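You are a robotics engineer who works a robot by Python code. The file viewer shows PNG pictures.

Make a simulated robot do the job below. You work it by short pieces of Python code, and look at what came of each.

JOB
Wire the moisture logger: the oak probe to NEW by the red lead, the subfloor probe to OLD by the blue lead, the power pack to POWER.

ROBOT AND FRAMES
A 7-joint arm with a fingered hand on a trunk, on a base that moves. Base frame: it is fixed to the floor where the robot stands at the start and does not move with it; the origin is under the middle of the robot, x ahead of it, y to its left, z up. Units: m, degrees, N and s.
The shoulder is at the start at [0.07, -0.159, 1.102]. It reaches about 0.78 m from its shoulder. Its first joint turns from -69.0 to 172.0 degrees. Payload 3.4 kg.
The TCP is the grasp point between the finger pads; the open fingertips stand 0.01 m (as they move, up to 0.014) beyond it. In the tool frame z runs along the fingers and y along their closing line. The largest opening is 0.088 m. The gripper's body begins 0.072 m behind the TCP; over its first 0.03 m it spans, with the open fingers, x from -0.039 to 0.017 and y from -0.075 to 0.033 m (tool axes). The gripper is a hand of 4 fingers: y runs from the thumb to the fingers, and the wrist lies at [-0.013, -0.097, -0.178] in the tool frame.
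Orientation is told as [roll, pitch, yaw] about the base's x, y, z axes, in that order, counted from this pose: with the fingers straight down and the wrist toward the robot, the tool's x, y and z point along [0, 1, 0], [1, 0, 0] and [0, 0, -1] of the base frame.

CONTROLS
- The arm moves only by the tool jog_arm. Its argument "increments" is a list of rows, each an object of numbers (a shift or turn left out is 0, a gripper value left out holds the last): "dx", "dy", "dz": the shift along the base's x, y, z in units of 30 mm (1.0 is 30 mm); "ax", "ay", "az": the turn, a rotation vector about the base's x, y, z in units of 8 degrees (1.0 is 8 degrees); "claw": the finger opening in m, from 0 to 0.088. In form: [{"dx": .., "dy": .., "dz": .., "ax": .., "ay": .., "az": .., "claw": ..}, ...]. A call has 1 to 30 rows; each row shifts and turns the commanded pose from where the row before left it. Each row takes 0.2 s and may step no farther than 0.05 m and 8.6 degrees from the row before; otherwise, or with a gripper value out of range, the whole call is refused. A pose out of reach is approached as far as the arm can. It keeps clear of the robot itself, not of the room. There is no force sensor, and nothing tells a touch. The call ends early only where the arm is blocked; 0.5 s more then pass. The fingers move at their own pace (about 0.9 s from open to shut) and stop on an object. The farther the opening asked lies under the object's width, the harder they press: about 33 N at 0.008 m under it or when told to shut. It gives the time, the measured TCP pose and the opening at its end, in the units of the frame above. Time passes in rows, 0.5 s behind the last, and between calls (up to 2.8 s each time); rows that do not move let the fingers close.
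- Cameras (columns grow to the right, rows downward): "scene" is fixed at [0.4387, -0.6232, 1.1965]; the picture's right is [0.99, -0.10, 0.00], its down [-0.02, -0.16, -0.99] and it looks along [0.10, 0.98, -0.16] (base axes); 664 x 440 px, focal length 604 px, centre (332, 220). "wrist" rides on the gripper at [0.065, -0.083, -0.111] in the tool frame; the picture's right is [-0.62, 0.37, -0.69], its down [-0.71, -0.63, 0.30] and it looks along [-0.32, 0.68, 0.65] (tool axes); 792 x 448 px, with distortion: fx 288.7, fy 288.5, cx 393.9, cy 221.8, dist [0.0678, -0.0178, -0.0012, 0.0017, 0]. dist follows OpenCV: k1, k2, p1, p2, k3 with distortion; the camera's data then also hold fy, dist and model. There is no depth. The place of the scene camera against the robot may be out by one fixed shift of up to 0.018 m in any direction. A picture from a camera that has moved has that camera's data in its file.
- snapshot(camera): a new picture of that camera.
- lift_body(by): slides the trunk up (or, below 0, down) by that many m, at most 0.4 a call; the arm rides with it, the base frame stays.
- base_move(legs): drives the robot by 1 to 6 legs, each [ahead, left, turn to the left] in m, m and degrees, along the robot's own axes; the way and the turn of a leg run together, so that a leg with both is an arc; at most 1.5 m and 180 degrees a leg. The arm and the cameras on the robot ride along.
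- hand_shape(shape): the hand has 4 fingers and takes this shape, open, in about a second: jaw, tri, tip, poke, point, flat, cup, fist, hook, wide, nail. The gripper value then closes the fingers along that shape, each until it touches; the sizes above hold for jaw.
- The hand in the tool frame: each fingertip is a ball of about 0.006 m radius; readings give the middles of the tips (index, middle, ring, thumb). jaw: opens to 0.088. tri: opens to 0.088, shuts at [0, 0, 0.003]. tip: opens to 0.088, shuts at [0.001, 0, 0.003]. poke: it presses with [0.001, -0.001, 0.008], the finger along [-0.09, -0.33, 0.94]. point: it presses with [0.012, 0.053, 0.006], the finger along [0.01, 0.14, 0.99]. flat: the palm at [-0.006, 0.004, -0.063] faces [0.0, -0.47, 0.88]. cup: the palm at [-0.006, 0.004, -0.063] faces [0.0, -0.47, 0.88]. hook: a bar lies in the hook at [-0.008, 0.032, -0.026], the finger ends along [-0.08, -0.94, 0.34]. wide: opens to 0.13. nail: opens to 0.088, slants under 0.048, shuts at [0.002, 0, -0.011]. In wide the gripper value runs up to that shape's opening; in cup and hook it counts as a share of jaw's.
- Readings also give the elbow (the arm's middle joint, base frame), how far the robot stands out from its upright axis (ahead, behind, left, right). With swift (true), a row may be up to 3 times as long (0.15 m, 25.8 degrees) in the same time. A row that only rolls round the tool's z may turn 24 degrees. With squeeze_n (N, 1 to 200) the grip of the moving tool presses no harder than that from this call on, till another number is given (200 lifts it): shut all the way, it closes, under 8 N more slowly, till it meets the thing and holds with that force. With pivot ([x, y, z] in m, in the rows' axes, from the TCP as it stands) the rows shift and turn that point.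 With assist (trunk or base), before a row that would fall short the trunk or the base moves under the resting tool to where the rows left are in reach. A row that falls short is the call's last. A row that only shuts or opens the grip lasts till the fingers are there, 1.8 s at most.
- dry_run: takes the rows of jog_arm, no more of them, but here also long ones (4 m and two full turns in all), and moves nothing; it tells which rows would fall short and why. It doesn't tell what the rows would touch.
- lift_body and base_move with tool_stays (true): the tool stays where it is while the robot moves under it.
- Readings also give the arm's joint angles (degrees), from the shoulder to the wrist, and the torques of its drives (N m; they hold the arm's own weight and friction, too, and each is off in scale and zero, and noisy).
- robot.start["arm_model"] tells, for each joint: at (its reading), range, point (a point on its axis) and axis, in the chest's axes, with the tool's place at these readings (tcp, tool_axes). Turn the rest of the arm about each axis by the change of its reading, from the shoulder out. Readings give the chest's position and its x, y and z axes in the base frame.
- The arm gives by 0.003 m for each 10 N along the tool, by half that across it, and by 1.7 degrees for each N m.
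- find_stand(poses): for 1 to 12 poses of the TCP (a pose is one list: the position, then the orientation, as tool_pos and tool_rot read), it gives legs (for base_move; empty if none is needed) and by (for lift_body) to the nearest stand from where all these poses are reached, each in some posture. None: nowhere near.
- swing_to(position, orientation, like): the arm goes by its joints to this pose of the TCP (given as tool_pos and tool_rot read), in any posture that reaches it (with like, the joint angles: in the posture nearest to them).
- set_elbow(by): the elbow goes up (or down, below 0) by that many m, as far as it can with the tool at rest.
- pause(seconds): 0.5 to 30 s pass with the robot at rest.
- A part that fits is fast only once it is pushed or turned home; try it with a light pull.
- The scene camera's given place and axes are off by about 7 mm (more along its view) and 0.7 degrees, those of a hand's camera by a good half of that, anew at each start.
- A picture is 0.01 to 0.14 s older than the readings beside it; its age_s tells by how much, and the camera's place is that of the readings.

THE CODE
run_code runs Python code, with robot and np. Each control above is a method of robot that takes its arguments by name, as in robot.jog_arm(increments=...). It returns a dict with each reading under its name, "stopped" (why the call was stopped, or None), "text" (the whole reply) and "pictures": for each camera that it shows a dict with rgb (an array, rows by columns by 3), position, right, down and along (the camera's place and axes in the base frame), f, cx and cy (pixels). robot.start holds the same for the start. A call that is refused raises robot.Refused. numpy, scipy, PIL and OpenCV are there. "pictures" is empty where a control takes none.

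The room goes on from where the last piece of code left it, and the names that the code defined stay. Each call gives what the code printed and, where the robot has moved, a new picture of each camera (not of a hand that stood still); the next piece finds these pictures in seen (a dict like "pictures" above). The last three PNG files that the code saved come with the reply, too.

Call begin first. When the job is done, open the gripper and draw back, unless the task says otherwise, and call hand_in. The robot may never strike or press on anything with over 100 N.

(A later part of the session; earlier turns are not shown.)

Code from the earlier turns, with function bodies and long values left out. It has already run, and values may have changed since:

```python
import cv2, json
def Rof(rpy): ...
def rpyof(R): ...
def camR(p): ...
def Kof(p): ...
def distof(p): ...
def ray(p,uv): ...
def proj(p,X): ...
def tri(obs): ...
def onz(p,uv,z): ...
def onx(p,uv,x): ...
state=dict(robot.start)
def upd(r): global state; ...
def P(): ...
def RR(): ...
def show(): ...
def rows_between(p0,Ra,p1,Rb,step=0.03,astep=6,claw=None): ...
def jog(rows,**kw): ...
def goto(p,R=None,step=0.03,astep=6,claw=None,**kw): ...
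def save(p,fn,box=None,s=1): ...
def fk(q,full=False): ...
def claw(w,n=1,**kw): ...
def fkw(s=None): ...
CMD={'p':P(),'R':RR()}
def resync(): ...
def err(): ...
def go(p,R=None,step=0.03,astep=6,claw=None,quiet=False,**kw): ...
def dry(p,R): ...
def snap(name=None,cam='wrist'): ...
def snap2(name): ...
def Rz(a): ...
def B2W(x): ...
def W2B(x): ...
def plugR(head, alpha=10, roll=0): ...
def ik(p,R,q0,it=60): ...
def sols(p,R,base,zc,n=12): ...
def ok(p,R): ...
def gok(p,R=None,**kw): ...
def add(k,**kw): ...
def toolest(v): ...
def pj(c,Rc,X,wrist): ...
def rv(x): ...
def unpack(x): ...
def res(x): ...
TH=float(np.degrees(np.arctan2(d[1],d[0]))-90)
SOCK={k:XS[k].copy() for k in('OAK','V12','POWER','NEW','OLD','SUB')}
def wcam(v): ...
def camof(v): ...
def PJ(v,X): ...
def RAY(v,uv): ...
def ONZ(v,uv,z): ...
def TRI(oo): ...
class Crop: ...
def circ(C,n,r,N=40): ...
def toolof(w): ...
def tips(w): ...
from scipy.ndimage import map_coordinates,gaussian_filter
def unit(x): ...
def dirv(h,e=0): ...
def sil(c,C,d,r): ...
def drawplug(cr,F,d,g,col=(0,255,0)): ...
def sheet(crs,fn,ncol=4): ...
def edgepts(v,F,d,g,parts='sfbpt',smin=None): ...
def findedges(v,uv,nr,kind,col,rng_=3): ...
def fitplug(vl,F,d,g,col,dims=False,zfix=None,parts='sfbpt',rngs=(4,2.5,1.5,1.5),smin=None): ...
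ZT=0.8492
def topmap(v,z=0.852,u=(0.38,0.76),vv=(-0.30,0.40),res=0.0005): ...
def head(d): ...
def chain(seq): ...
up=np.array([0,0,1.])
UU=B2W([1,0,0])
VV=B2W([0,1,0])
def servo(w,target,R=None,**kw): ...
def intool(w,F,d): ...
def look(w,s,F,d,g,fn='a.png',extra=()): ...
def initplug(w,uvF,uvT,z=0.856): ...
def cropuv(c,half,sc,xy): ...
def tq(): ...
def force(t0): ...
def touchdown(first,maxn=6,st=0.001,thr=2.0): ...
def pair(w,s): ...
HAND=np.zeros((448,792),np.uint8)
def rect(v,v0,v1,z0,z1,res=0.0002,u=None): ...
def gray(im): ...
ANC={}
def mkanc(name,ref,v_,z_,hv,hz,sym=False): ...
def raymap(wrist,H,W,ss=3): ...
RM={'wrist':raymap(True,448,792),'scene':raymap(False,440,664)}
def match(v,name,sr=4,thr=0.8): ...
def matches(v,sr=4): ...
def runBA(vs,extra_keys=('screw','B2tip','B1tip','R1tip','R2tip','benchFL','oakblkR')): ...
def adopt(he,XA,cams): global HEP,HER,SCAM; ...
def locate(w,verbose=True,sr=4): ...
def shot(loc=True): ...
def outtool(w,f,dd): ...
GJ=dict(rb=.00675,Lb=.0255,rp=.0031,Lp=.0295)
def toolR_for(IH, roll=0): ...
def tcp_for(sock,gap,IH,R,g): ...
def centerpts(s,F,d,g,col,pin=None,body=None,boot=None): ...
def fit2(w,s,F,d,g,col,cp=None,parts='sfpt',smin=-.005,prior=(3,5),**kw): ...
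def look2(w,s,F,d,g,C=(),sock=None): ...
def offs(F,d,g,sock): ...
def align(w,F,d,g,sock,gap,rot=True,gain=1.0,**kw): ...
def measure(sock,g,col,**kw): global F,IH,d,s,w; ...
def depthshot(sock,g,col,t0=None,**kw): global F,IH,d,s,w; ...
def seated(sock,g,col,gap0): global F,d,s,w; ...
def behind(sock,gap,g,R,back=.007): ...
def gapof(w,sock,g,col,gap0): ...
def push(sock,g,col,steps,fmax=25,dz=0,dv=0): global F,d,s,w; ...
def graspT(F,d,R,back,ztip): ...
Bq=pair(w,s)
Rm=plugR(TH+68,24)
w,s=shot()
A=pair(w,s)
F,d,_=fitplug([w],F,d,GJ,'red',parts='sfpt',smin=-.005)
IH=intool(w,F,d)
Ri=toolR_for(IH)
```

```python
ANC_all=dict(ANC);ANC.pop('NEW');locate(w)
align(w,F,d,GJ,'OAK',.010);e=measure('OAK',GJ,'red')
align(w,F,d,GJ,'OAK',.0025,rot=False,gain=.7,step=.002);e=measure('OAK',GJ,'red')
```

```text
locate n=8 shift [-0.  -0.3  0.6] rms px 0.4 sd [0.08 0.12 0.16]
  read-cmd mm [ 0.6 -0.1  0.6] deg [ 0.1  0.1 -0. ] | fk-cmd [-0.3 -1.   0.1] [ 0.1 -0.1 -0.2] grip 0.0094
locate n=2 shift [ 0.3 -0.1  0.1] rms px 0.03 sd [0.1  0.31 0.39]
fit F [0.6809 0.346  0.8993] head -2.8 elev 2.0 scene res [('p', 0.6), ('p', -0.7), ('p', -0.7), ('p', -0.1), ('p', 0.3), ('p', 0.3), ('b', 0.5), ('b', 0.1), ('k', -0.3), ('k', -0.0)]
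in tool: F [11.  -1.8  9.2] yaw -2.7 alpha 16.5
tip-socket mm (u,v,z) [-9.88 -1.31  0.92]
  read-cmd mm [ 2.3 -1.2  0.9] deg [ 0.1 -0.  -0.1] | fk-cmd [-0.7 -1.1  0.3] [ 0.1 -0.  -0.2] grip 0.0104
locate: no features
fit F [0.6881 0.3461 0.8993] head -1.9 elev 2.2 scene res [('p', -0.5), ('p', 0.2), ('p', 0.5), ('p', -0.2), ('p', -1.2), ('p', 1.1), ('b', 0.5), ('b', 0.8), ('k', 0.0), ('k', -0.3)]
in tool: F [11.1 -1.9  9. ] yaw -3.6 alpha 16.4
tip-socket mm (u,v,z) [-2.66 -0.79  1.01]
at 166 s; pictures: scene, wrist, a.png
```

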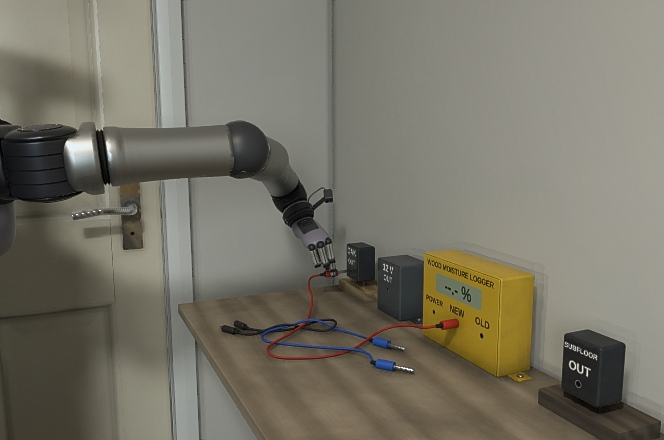

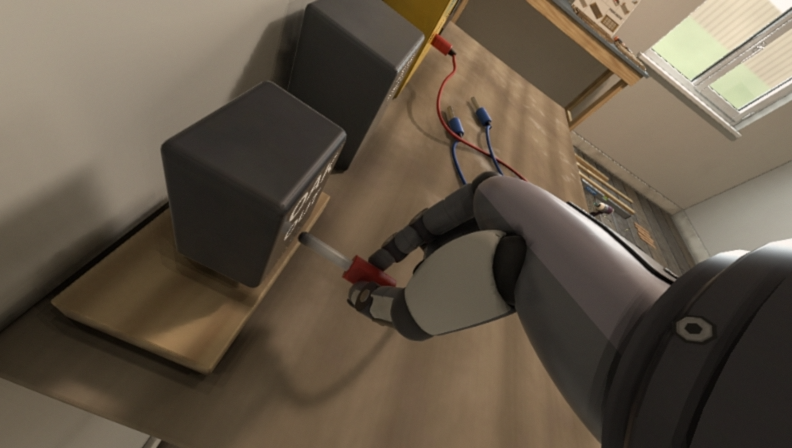

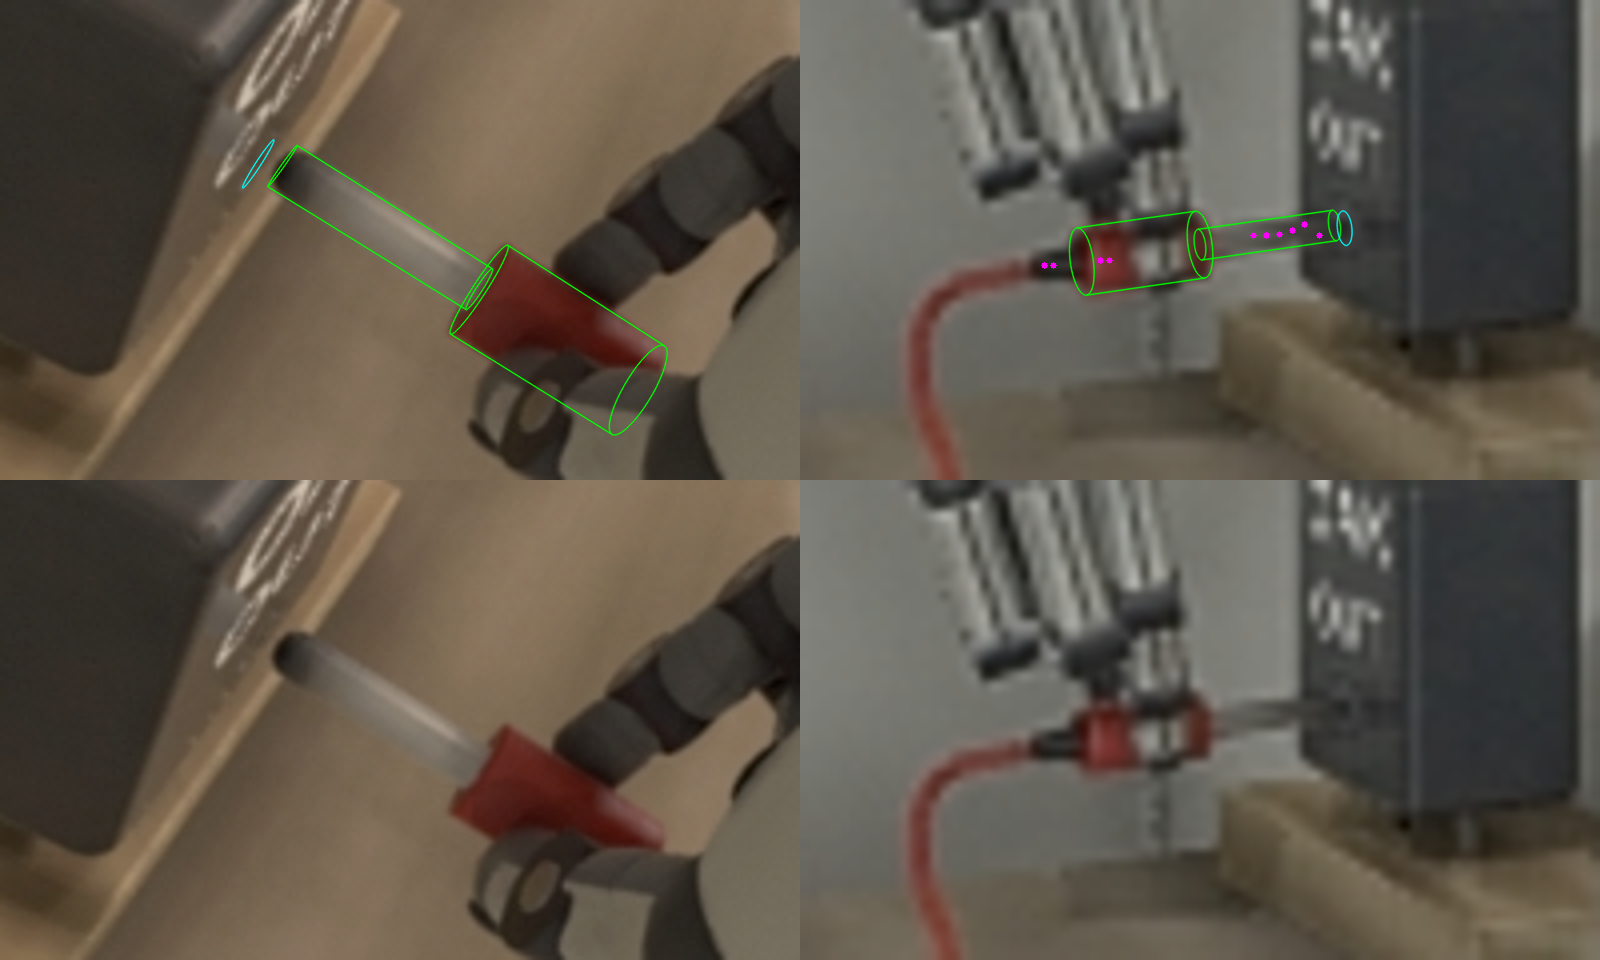

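```python
import inspect
GRAZE=0.05
def match(v,name,sr=4,thr=0.75):
    a=ANC[name];X=a['X'];c,Rc=camof(v);Hh,Ww=v['rgb'].shape[:2]
    cor=np.array([X+i*a['hv']*VV+j*a['hz']*up for i in(-1,1) for j in(-1,1)]);Y=(cor-c)@Rc
    if (Y[:,2]<.03).any() or (np.hypot(Y[:,0],Y[:,1])>1.6*Y[:,2]).any(): return None
    dv=unit(X-c)
    if dv@UU<GRAZE: return None
    q=PJ(v,cor);x0,y0=np.floor(q.min(0)).astype(int)-2;x1,y1=np.ceil(q.max(0)).astype(int)+2
    if x0<1 or y0<1 or x1>Ww-1 or y1>Hh-1: return None
    if v['cam']=='wrist' and HAND[y0:y1,x0:x1].mean()>.3: return None
    D=RM[v['cam']][3*y0:3*y1,3*x0:3*x1]@Rc.T;t=((X-c)@UU)/(D@UU);Q=c+D*t[...,None]-X;pv_,pz=Q@VV,Q[...,2]
    M=cv2.remap(a['T'],(a['cx']-pv_/.0002).astype(np.float32),(a['cy']-pz/.0002).astype(np.float32),cv2.INTER_LINEAR,borderMode=cv2.BORDER_REPLICATE)
    M=gaussian_filter(M,2.2)[1::3,1::3];mk=((np.abs(pv_)<a['hv'])&(np.abs(pz)<a['hz']))[1::3,1::3]
    if mk.sum()<(40 if v['cam']=='wrist' else 14): return None
    if 'G' not in v: v['G']=gaussian_filter(gray(v['rgb']),0.6)
    yy,xx=np.nonzero(mk);m=M[mk]-M[mk].mean();m/=np.linalg.norm(m)+1e-9;yy=yy+y0;xx=xx+x0
    def ncc(dx,dy,order=1):
        i=map_coordinates(v['G'],[yy+dy,xx+dx],order=order,mode='nearest',prefilter=False);i=i-i.mean();return float(i@m/(np.linalg.norm(i)+1e-9))
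    best=max((ncc(dx,dy),dx,dy) for dx in np.arange(-sr,sr+.1,.5) for dy in np.arange(-sr,sr+.1,.5));dx,dy=best[1:]
    for h in(.25,.12,.06,.03):
        best=max((ncc(dx+i*h,dy+j*h,3),dx+i*h,dy+j*h) for i in(-1,0,1) for j in(-1,0,1));dx,dy=best[1:]
    if best[0]<thr: return None
    return PJ(v,X)[0]+[dx,dy],best[0]
locate(w,sr=3);print({k:(np.round(m[0]-PJ(w,ANC[k]['X'])[0],1),round(m[1],2)) for k,m in matches(w,2).items()})
F,d=outtool(w,*IH);F,d,C=fit2(w,s,F,d,GJ,'red');IH=intool(w,F,d);offs(F,d,GJ,'OAK')
align(w,F,unit(d*.6+UU*.4),GJ,'OAK',.0025,step=.002) if False else None
dp=SOCK['OAK']-.002*UU-(F+GJ['Lp']*d);p_,R_=toolof(w);ax=np.cross(d,UU)*.7;dR=rv(ax);Tt=F+GJ['Lp']*d
go(CMD['p']+(Tt+dp*.8+dR@(p_-Tt))-p_,dR@CMD['R'],step=.001,astep=.5);e=measure('OAK',GJ,'red')
```

```text
locate n=3 shift [-0.1  0.1 -0.3] rms px 0.3 sd [0.08 0.32 0.38]
{'t12o': (array([ 0.4, -0.6]), 0.79), 'tOAK': (array([0. , 0.1]), 0.97), 'tOAKo': (array([-0.1, -0.1]), 0.95)}
fit F [0.688  0.3464 0.8991] head -1.9 elev 2.2 scene res [('p', -0.4), ('p', -0.1), ('p', 0.2), ('p', 0.2), ('p', -1.5), ('p', 1.2), ('b', 0.5), ('b', 0.8), ('k', -0.0), ('k', -0.3)]
in tool: F [11.2 -2.   8.8] yaw -3.7 alpha 16.4
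tip-socket mm (u,v,z) [-2.69 -0.49  0.91]
  read-cmd mm [ 1.8 -1.3  0.6] deg [ 0.1  0.3 -0.1] | fk-cmd [-0.9 -1.4 -0. ] [ 0.1  0.1 -0.1] grip 0.0086
locate n=2 shift [ 0.1 -0.  -0.2] rms px 0.08 sd [0.08 0.35 0.42]
fit F [0.688  0.3465 0.8986] head 0.8 elev 0.6 scene res [('p', 0.6), ('p', -0.7), ('p', -0.4), ('p', -0.4), ('p', -0.1), ('p', 0.9), ('b', 0.5), ('b', 0.5), ('k', -0.0), ('k', -0.0)]
in tool: F [10.8 -2.4  9.1] yaw -5.0 alpha 16.3
tip-socket mm (u,v,z) [-2.7   1.05 -0.47]
at 168 s; pictures: scene, wrist, a.png
```

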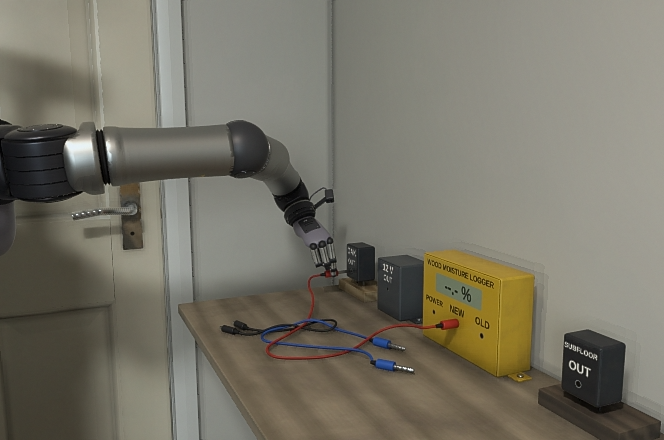

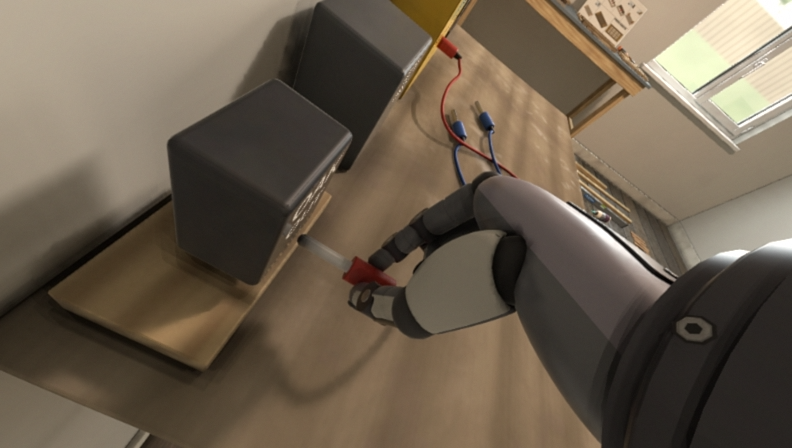

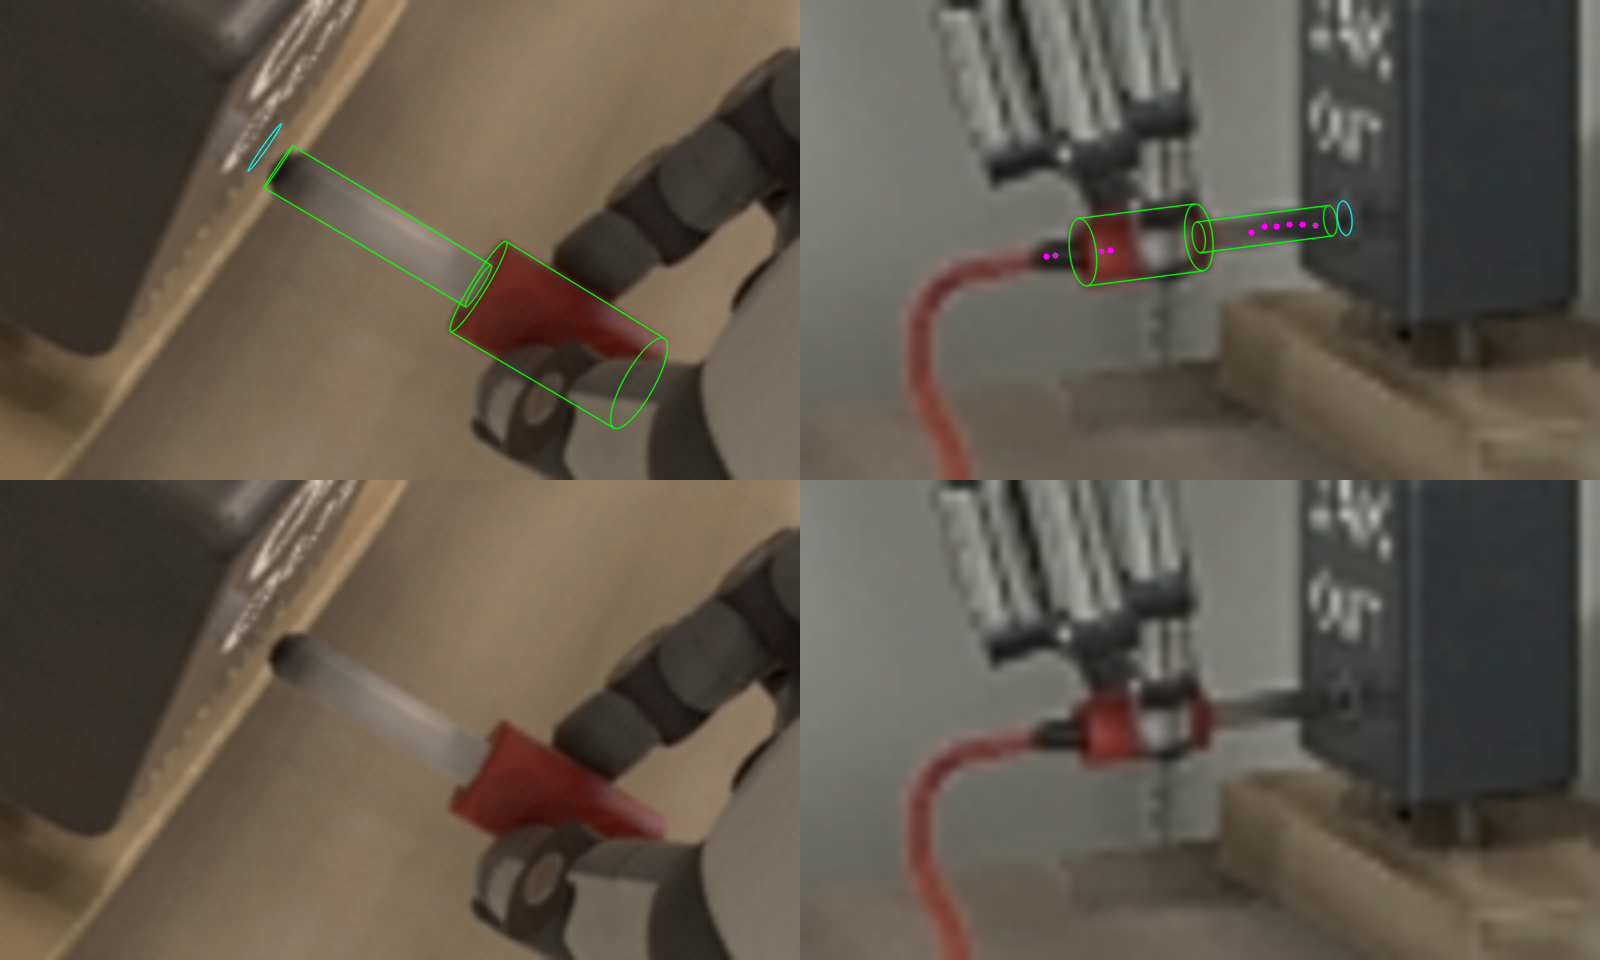

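```python
align(w,F,d,GJ,'OAK',.0008,rot=False,gain=.8,step=.001);e=measure('OAK',GJ,'red');t0=tq()
```

```text
read-cmd mm [ 0.3 -0.4  0.1] deg [ 0.1  0.4 -0.1] | fk-cmd [-0.8 -1.  -0.4] [ 0.1  0.2 -0.1] grip 0.0089
locate n=2 shift [ 0.5 -0.3  0.1] rms px 0.1 sd [0.08 0.37 0.44]
fit F [0.6908 0.3458 0.8992] head 1.5 elev 5.4 scene res [('p', 0.6), ('p', -0.4), ('p', -0.4), ('p', 0.2), ('p', 0.7), ('p', -0.4), ('b', 0.5), ('b', 0.5), ('k', 0.1), ('k', -0.3)]
in tool: F [11.3 -1.6  9.5] yaw -5.7 alpha 11.4
tip-socket mm (u,v,z) [-0.01  0.66  2.64]
at 172 s; pictures: scene, wrist, a.png
```

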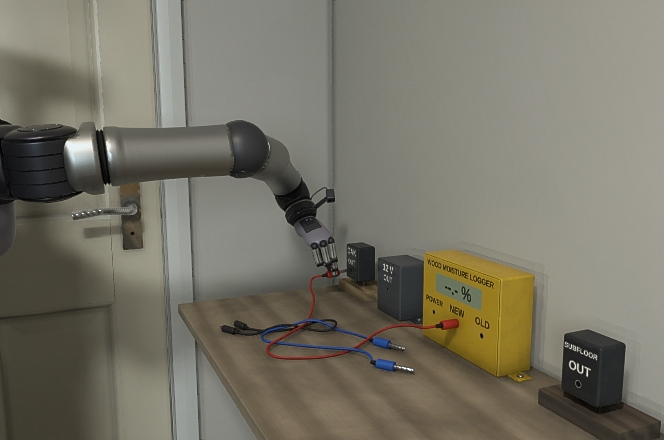

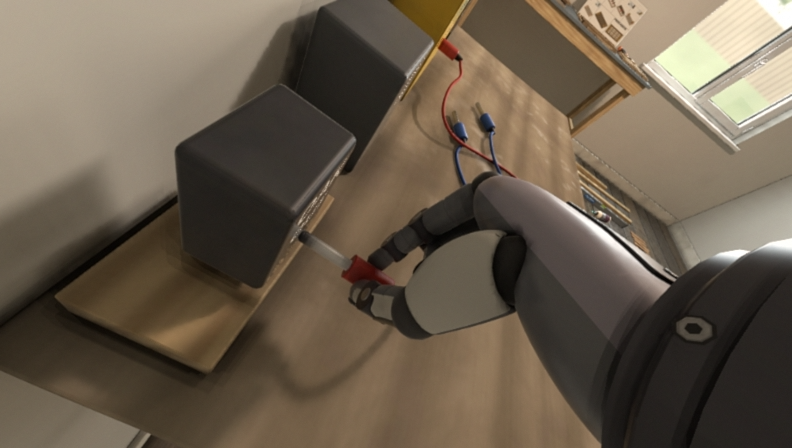

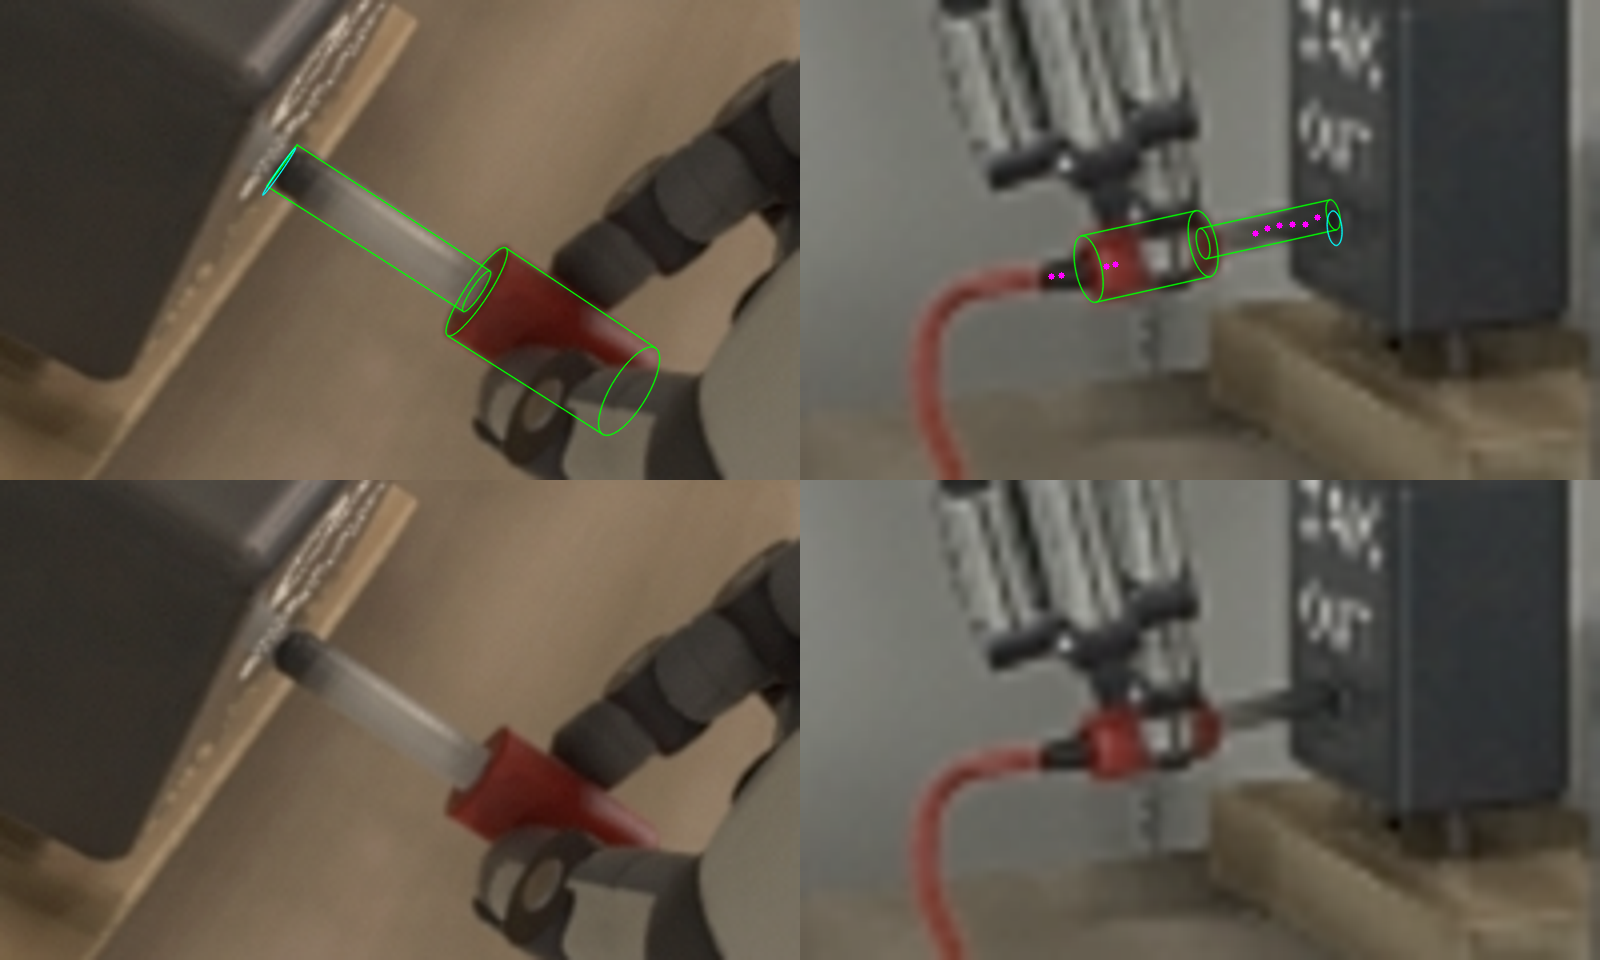

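```python
go(CMD['p']-.002*UU,step=.002,quiet=True,claw=0.0,squeeze_n=13)
def enter(sock,g,col,tol=.55,n=6,gap=.0015,depth=.006,**kw):
    global t0
    for i in range(n):
        e=measure(sock,g,col,**kw);print('   grip',state['grip_width'])
        if np.hypot(e[1],e[2])<tol and e[0]>-3: break
        align(w,F,d,g,sock,gap,rot=False,gain=.75,step=.002)
    else: return False
    t0=tq();off=W2B(F-SOCK[sock]);a=-e[0]*1e-3+.002
    go(CMD['p']+B2W([a,0,0]),step=.002,quiet=True)
    go(CMD['p']+B2W([depth-.002,-off[1]*.8,-off[2]*.8]),step=.0015)
    depthshot(sock,g,col,t0);return True
print(enter('OAK',GJ,'red'))
```

```text
locate n=2 shift [-0.3 -0.5  0.3] rms px 0.05 sd [0.08 0.33 0.41]
fit F [0.6879 0.3455 0.8987] head 0.5 elev 6.2 scene res []
in tool: F [10.8 -1.9  9.8] yaw -4.6 alpha 10.7
tip-socket mm (u,v,z) [-2.98 -0.15  2.45]
   grip 0.0007
  read-cmd mm [ 0.8 -0.7  0.3] deg [ 0.2  0.4 -0.1] | fk-cmd [-1.4 -0.6 -0.1] [ 0.2  0.2 -0. ] grip 0.0
locate n=2 shift [ 0.4 -0.3  0.2] rms px 0.03 sd [0.08 0.35 0.41]
fit F [0.6883 0.3461 0.8963] head 0.3 elev 6.1 scene res []
in tool: F [ 9.5 -2.3  9.6] yaw -4.5 alpha 10.7
tip-socket mm (u,v,z) [-2.61  0.38  0.1 ]
   grip 0.0
  read-cmd mm [-0.1 -0.7 -0.5] deg [ 0.2  0.4 -0.1] | fk-cmd [-0.6 -0.7 -0.1] [ 0.2  0.1 -0.2] grip 0.0
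locate: no features
fit F [0.6974 0.3459 0.8986] head 1.9 elev 5.4 scene res []
in tool: F [10.4 -1.8  9.8] yaw -6.1 alpha 11.4
body front - socket mm [-22.8   0.   -0.7] force [ 0.2 -0.  -1.4] tips [0.0033, 0.0012, 0.0026] [-0.0039, -0.0034, 0.0023]
True
at 177 s; pictures: scene, wrist, a.png
```

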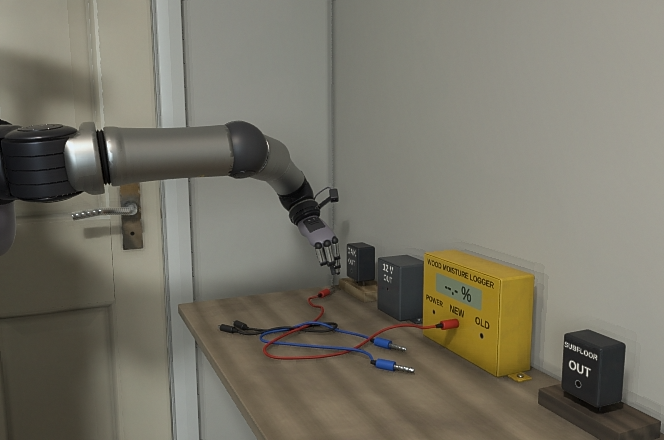

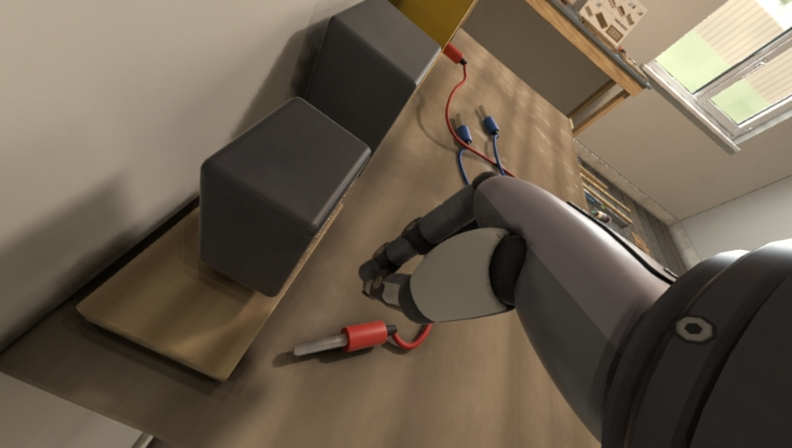

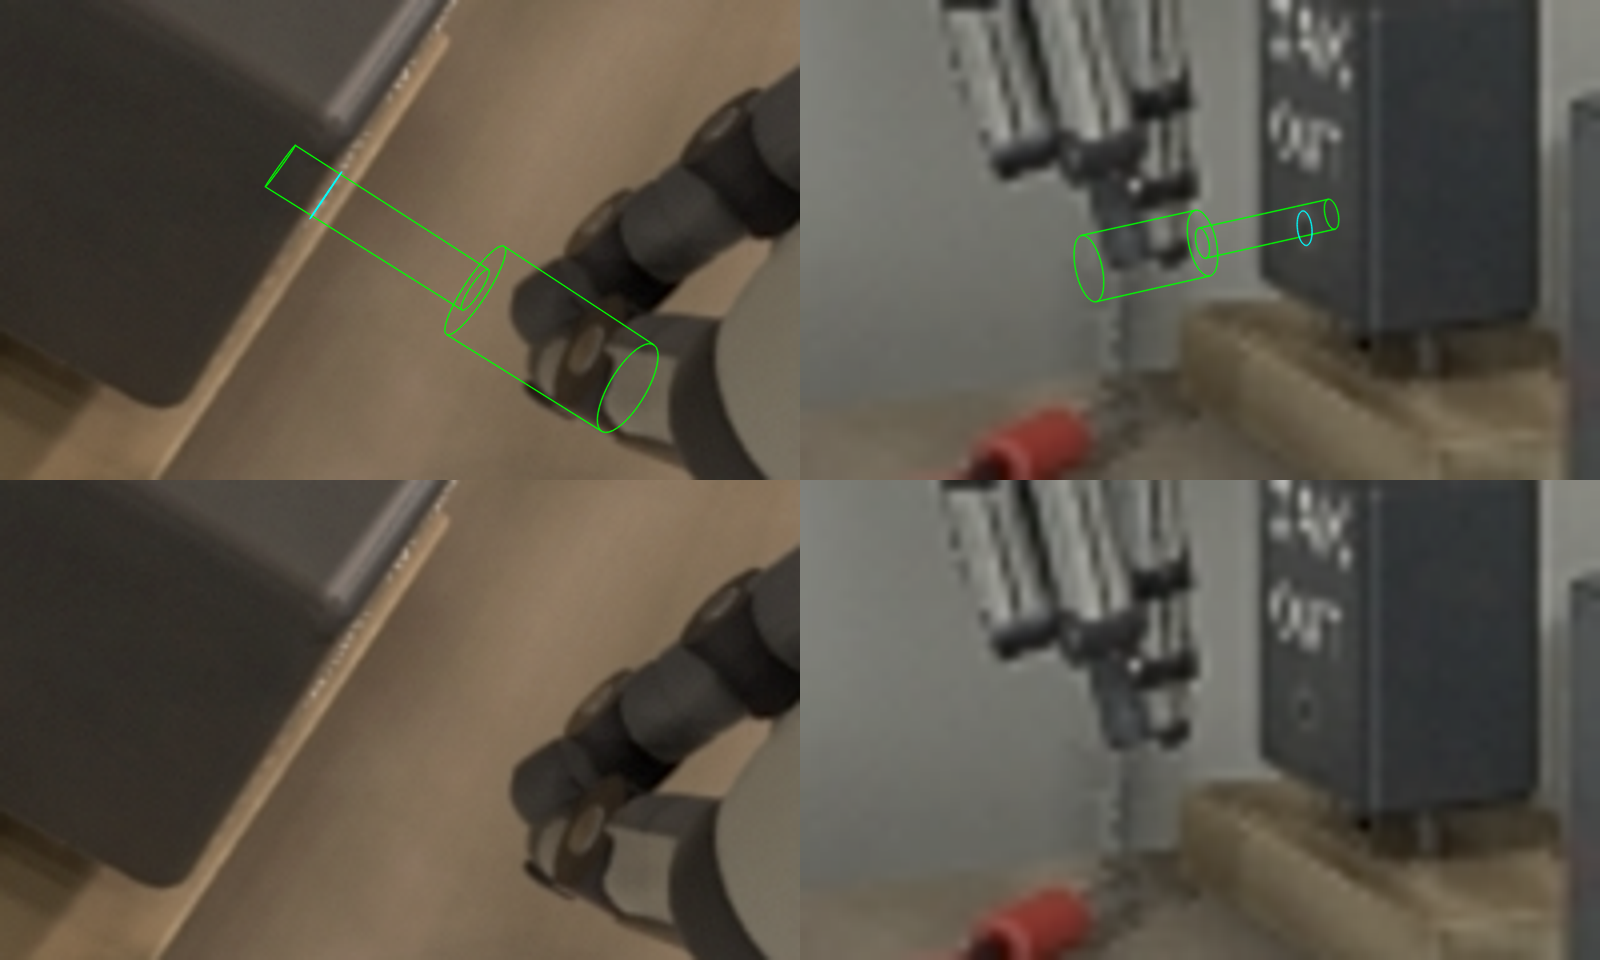

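```python
w0_=w;F,d=initplug(w,(345,339),(294,352));F,d,_=fitplug([w],F,d,GJ,'red',zfix=.856)
gok(CMD['p']-.05*UU+.02*up,step=.01,claw=.024);Rg=plugR(head(d),25)
gok(F-.03*d+.06*up,Rg,step=.01,astep=4);w,s=shot();show()
F,d,_=fitplug([w,w0_],F,d,GJ,'red',zfix=.856);look(w,s,F,d,GJ);save(topmap(w,u=(.55,.80),vv=(.2,.46),res=.0003),'b.png')
```

```text
plug F [0.673  0.3639 0.856 ] head(bench) 37.3 elev 0.1 dims  med res 0.39
  read-cmd mm [ 2.3 -1.8  0.8] deg [ 0.2  0.3 -0.1] | fk-cmd [ 1.2 -3.1  2.2] [ 0.2  0.1 -0.2] grip 0.0235
  read-cmd mm [ 1.3 -1.   2. ] deg [-0.2  0.4 -0.1] | fk-cmd [ 0.3 -2.6  3.2] [-0.1  0.1 -0. ] grip 0.0235
locate n=13 shift [ 0.2 -0.3 -0.6] rms px 0.17 sd [0.14 0.08 0.16]
t 181.3 pos [0.5063, 0.5337, 0.9179] rot [24.6, 0.2, -34.2] grip 0.0235 q [110.6, 82.0, 55.8, 107.8, 46.1, 88.0, -34.1] base [-0.0689, 0.2395, 72.1] chest [-0.0675, 0.2362, 1.1397] elbow [0.3832, 0.2339, 1.1458]
plug F [0.6736 0.364  0.8564] head(bench) 36.9 elev -0.1 dims  med res 0.76
at 181 s; pictures: scene, wrist, a.png, raw.png, b.png
```

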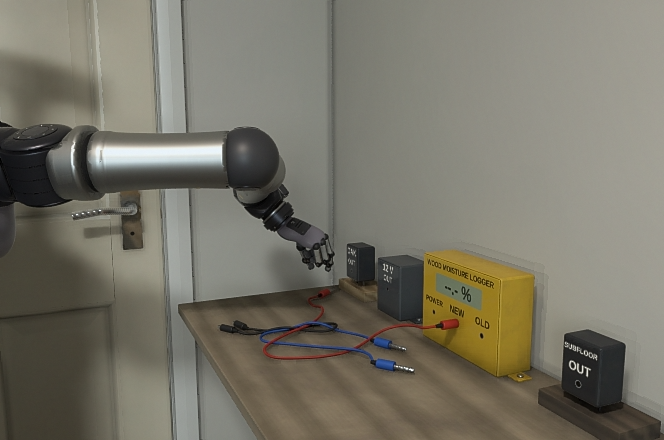

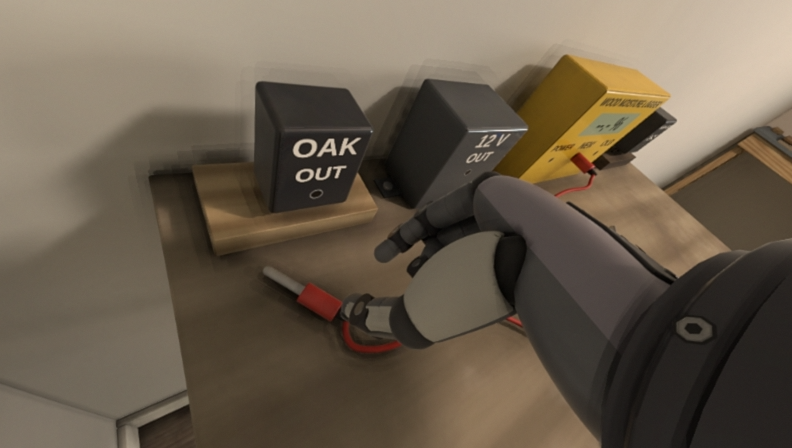

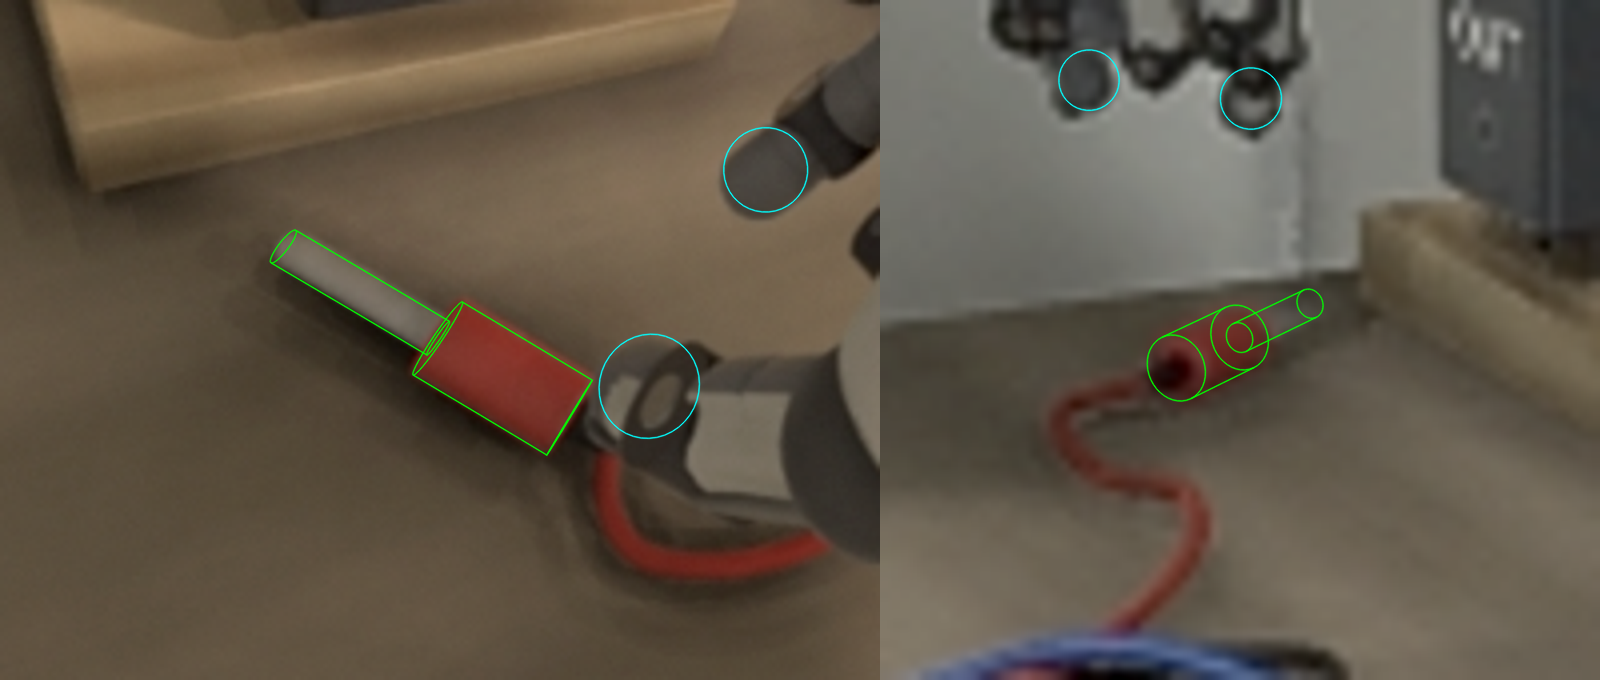

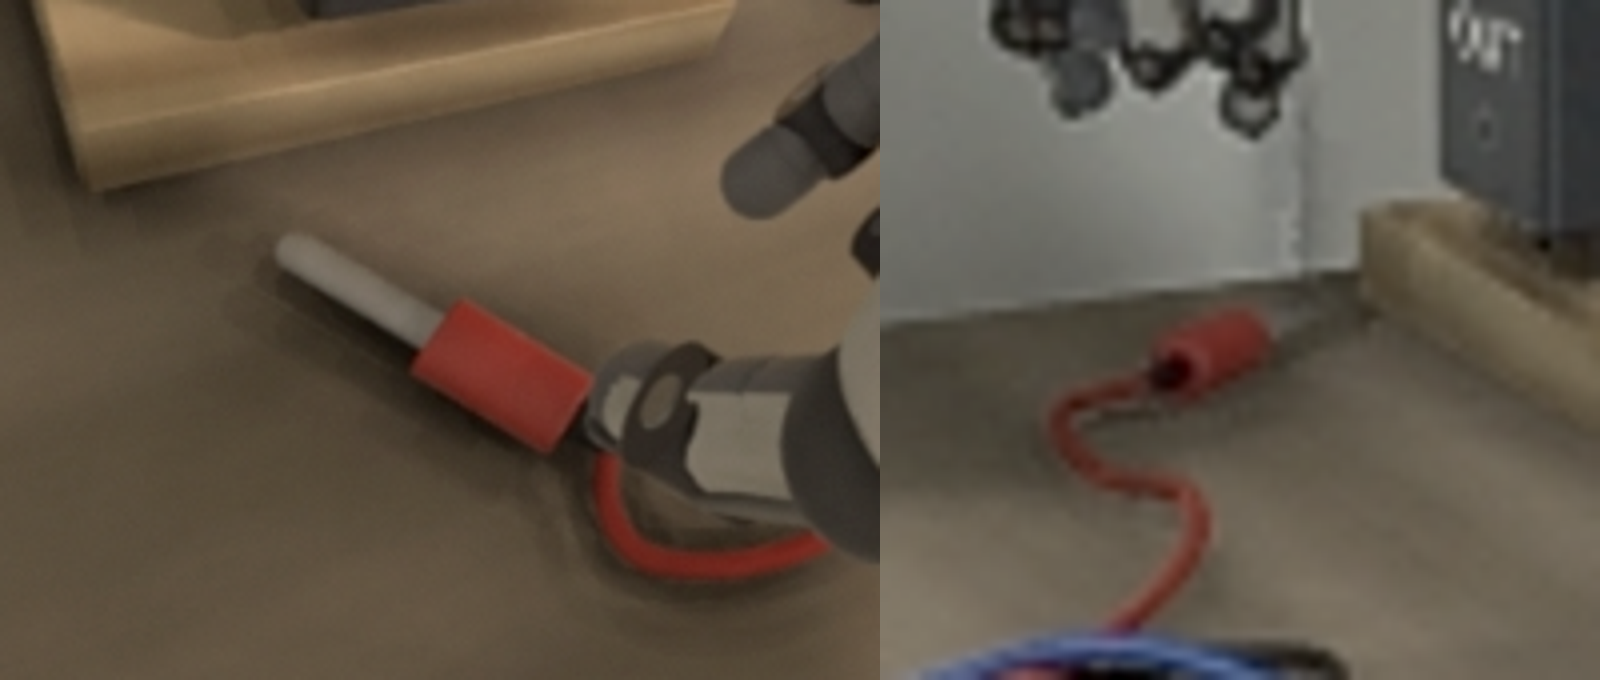

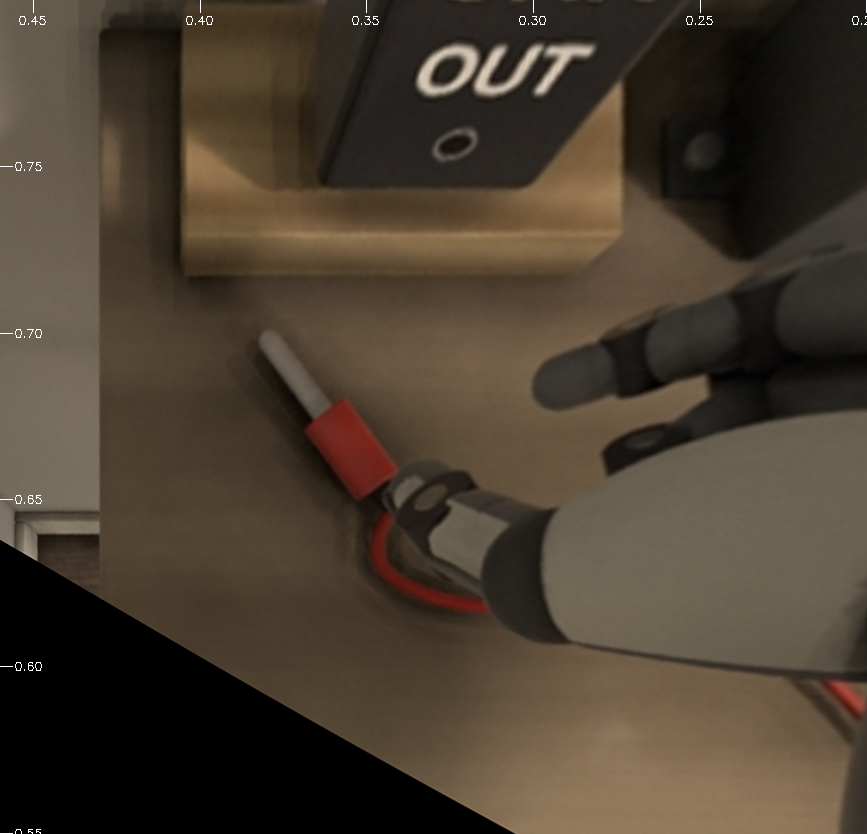

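```python
def pick(F,d,g,col,alpha=28,back=.015,zax=.856,sq=8,roll=0):
    global w,s,IH
    Rg=plugR(head(d),alpha,roll)
    servo(w,graspT(F,d,Rg,back,ZT+.024),Rg,step=.01);w,s=shot()
    F,d,_=fitplug([w],F,d,g,col,zfix=zax,parts='sfpt',smin=-.010);intool(w,F,d);Rg=plugR(head(d),alpha,roll)
    servo(w,graspT(F,d,Rg,back,ZT+.015),Rg,step=.004)
    go(CMD['p']-.0015*up,quiet=True);t0=tq()
    for i in range(9):
        go(CMD['p']-.001*up,quiet=True);f=force(t0);z=(P()[2]+fkw()[0][2])/2;print('  z',round(z,4),'cmd',round(CMD['p'][2],4),'F',W2B(f).round(1))
        if f[2]>2.2 and z<ZT+.0135: break
    w,s=shot();F,d,_=fitplug([w],F,d,g,col,zfix=zax,parts='sfpt',smin=-.010);intool(w,F,d);print(tips(w)[[0,3],2]-ZT)
    return F,d
def grip(F,d,g,col,zax=.856,sq=8,lift=.015):
    global w,s,IH
    claw(0.0,squeeze_n=sq);w,s=shot();print(state['fingertips'],state['grip_width'])
    F,d,_=fitplug([w],F,d,g,col,zfix=zax,parts='sfpt',smin=-.006,rngs=(7,4,2,1.5));IH=intool(w,F,d);A=pair(w,s)
    go(CMD['p']+lift*up,step=.004);w,s=shot();print(state['fingertips'],state['grip_width'])
    save(np.vstack([A,pair(w,s)]),'b.png');held()
def held(lo=.018):
    t=np.array(state['fingertips']);sep=t[0,1]-t[3,1]
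    if sep<lo: raise RuntimeError('plug lost: tips %.4f apart'%sep)
F,d=pick(F,d,GJ,'red');look(w,s,F,d,GJ)
grip(F,d,GJ,'red')
```

```text
read-cmd mm [ 1.1 -1.6 -0.8] deg [-0.2  0.3 -0.3] | fk-cmd [ 1.1 -2.3  1.4] [-0.2  0.4 -0.2] grip 0.0235
locate n=14 shift [0.4 0.2 0.1] rms px 0.17 sd [0.13 0.1  0.1 ]
plug F [0.6745 0.3637 0.856 ] head(bench) 36.8 elev -0.0 dims  med res 0.24
in tool: F [ 6.  -0.6 23.9] yaw -0.0 alpha 28.0
  read-cmd mm [ 0.4 -1.6  1. ] deg [-0.2  0.6 -0.1] | fk-cmd [ 0.2 -2.1  1.7] [-0.2  0.4 -0.1] grip 0.0235
  z 0.8657 cmd 0.8637 F [-0.2  0.1  0.2]
  z 0.8644 cmd 0.8627 F [ 0.1 -0.  -0.1]
  z 0.864 cmd 0.8617 F [ 1.   0.4 -1.1]
  z 0.8636 cmd 0.8607 F [ 1.4  0.1 -1.8]
  z 0.861 cmd 0.8597 F [ 1.7  0.4 -0.9]
  z 0.8606 cmd 0.8587 F [ 1.1 -0.1  0.2]
  z 0.8606 cmd 0.8577 F [ 0.4 -0.3  2.5]
locate n=14 shift [ 0.1 -0.1 -0. ] rms px 0.16 sd [0.14 0.09 0.09]
plug F [0.6744 0.3638 0.856 ] head(bench) 36.6 elev -0.0 dims  med res 0.02
in tool: F [13.  -0.9 12.1] yaw 0.2 alpha 28.1
[0.0089 0.0085]
locate n=16 shift [ 0.6 -0.3  0. ] rms px 0.17 sd [0.14 0.09 0.09]
[[0.0014, 0.0104, 0.0054], [-0.0072, -0.0041, -0.0396], [-0.0214, -0.0054, -0.0471], [-0.0005, -0.0117, 0.003]] 0.0035
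plug F [0.6754 0.3625 0.856 ] head(bench) 37.4 elev -0.0 dims  med res 0.07
in tool: F [13.4 -0.  13.1] yaw -0.7 alpha 28.1
  read-cmd mm [ 1.4 -1.1  2.6] deg [-0.2  0.4 -0.1] | fk-cmd [-0.7 -0.7  2.7] [-0.2  0.4 -0.2] grip 0.0099
locate n=15 shift [ 0.   0.4 -0.6] rms px 0.17 sd [0.13 0.1  0.1 ]
[[0.0012, 0.0096, 0.0048], [-0.0073, -0.0022, -0.0455], [-0.0214, -0.005, -0.0514], [0.0006, -0.0119, 0.0016]] 0.0099
at 190 s; pictures: scene, wrist, a.png, raw.png, b.png
```

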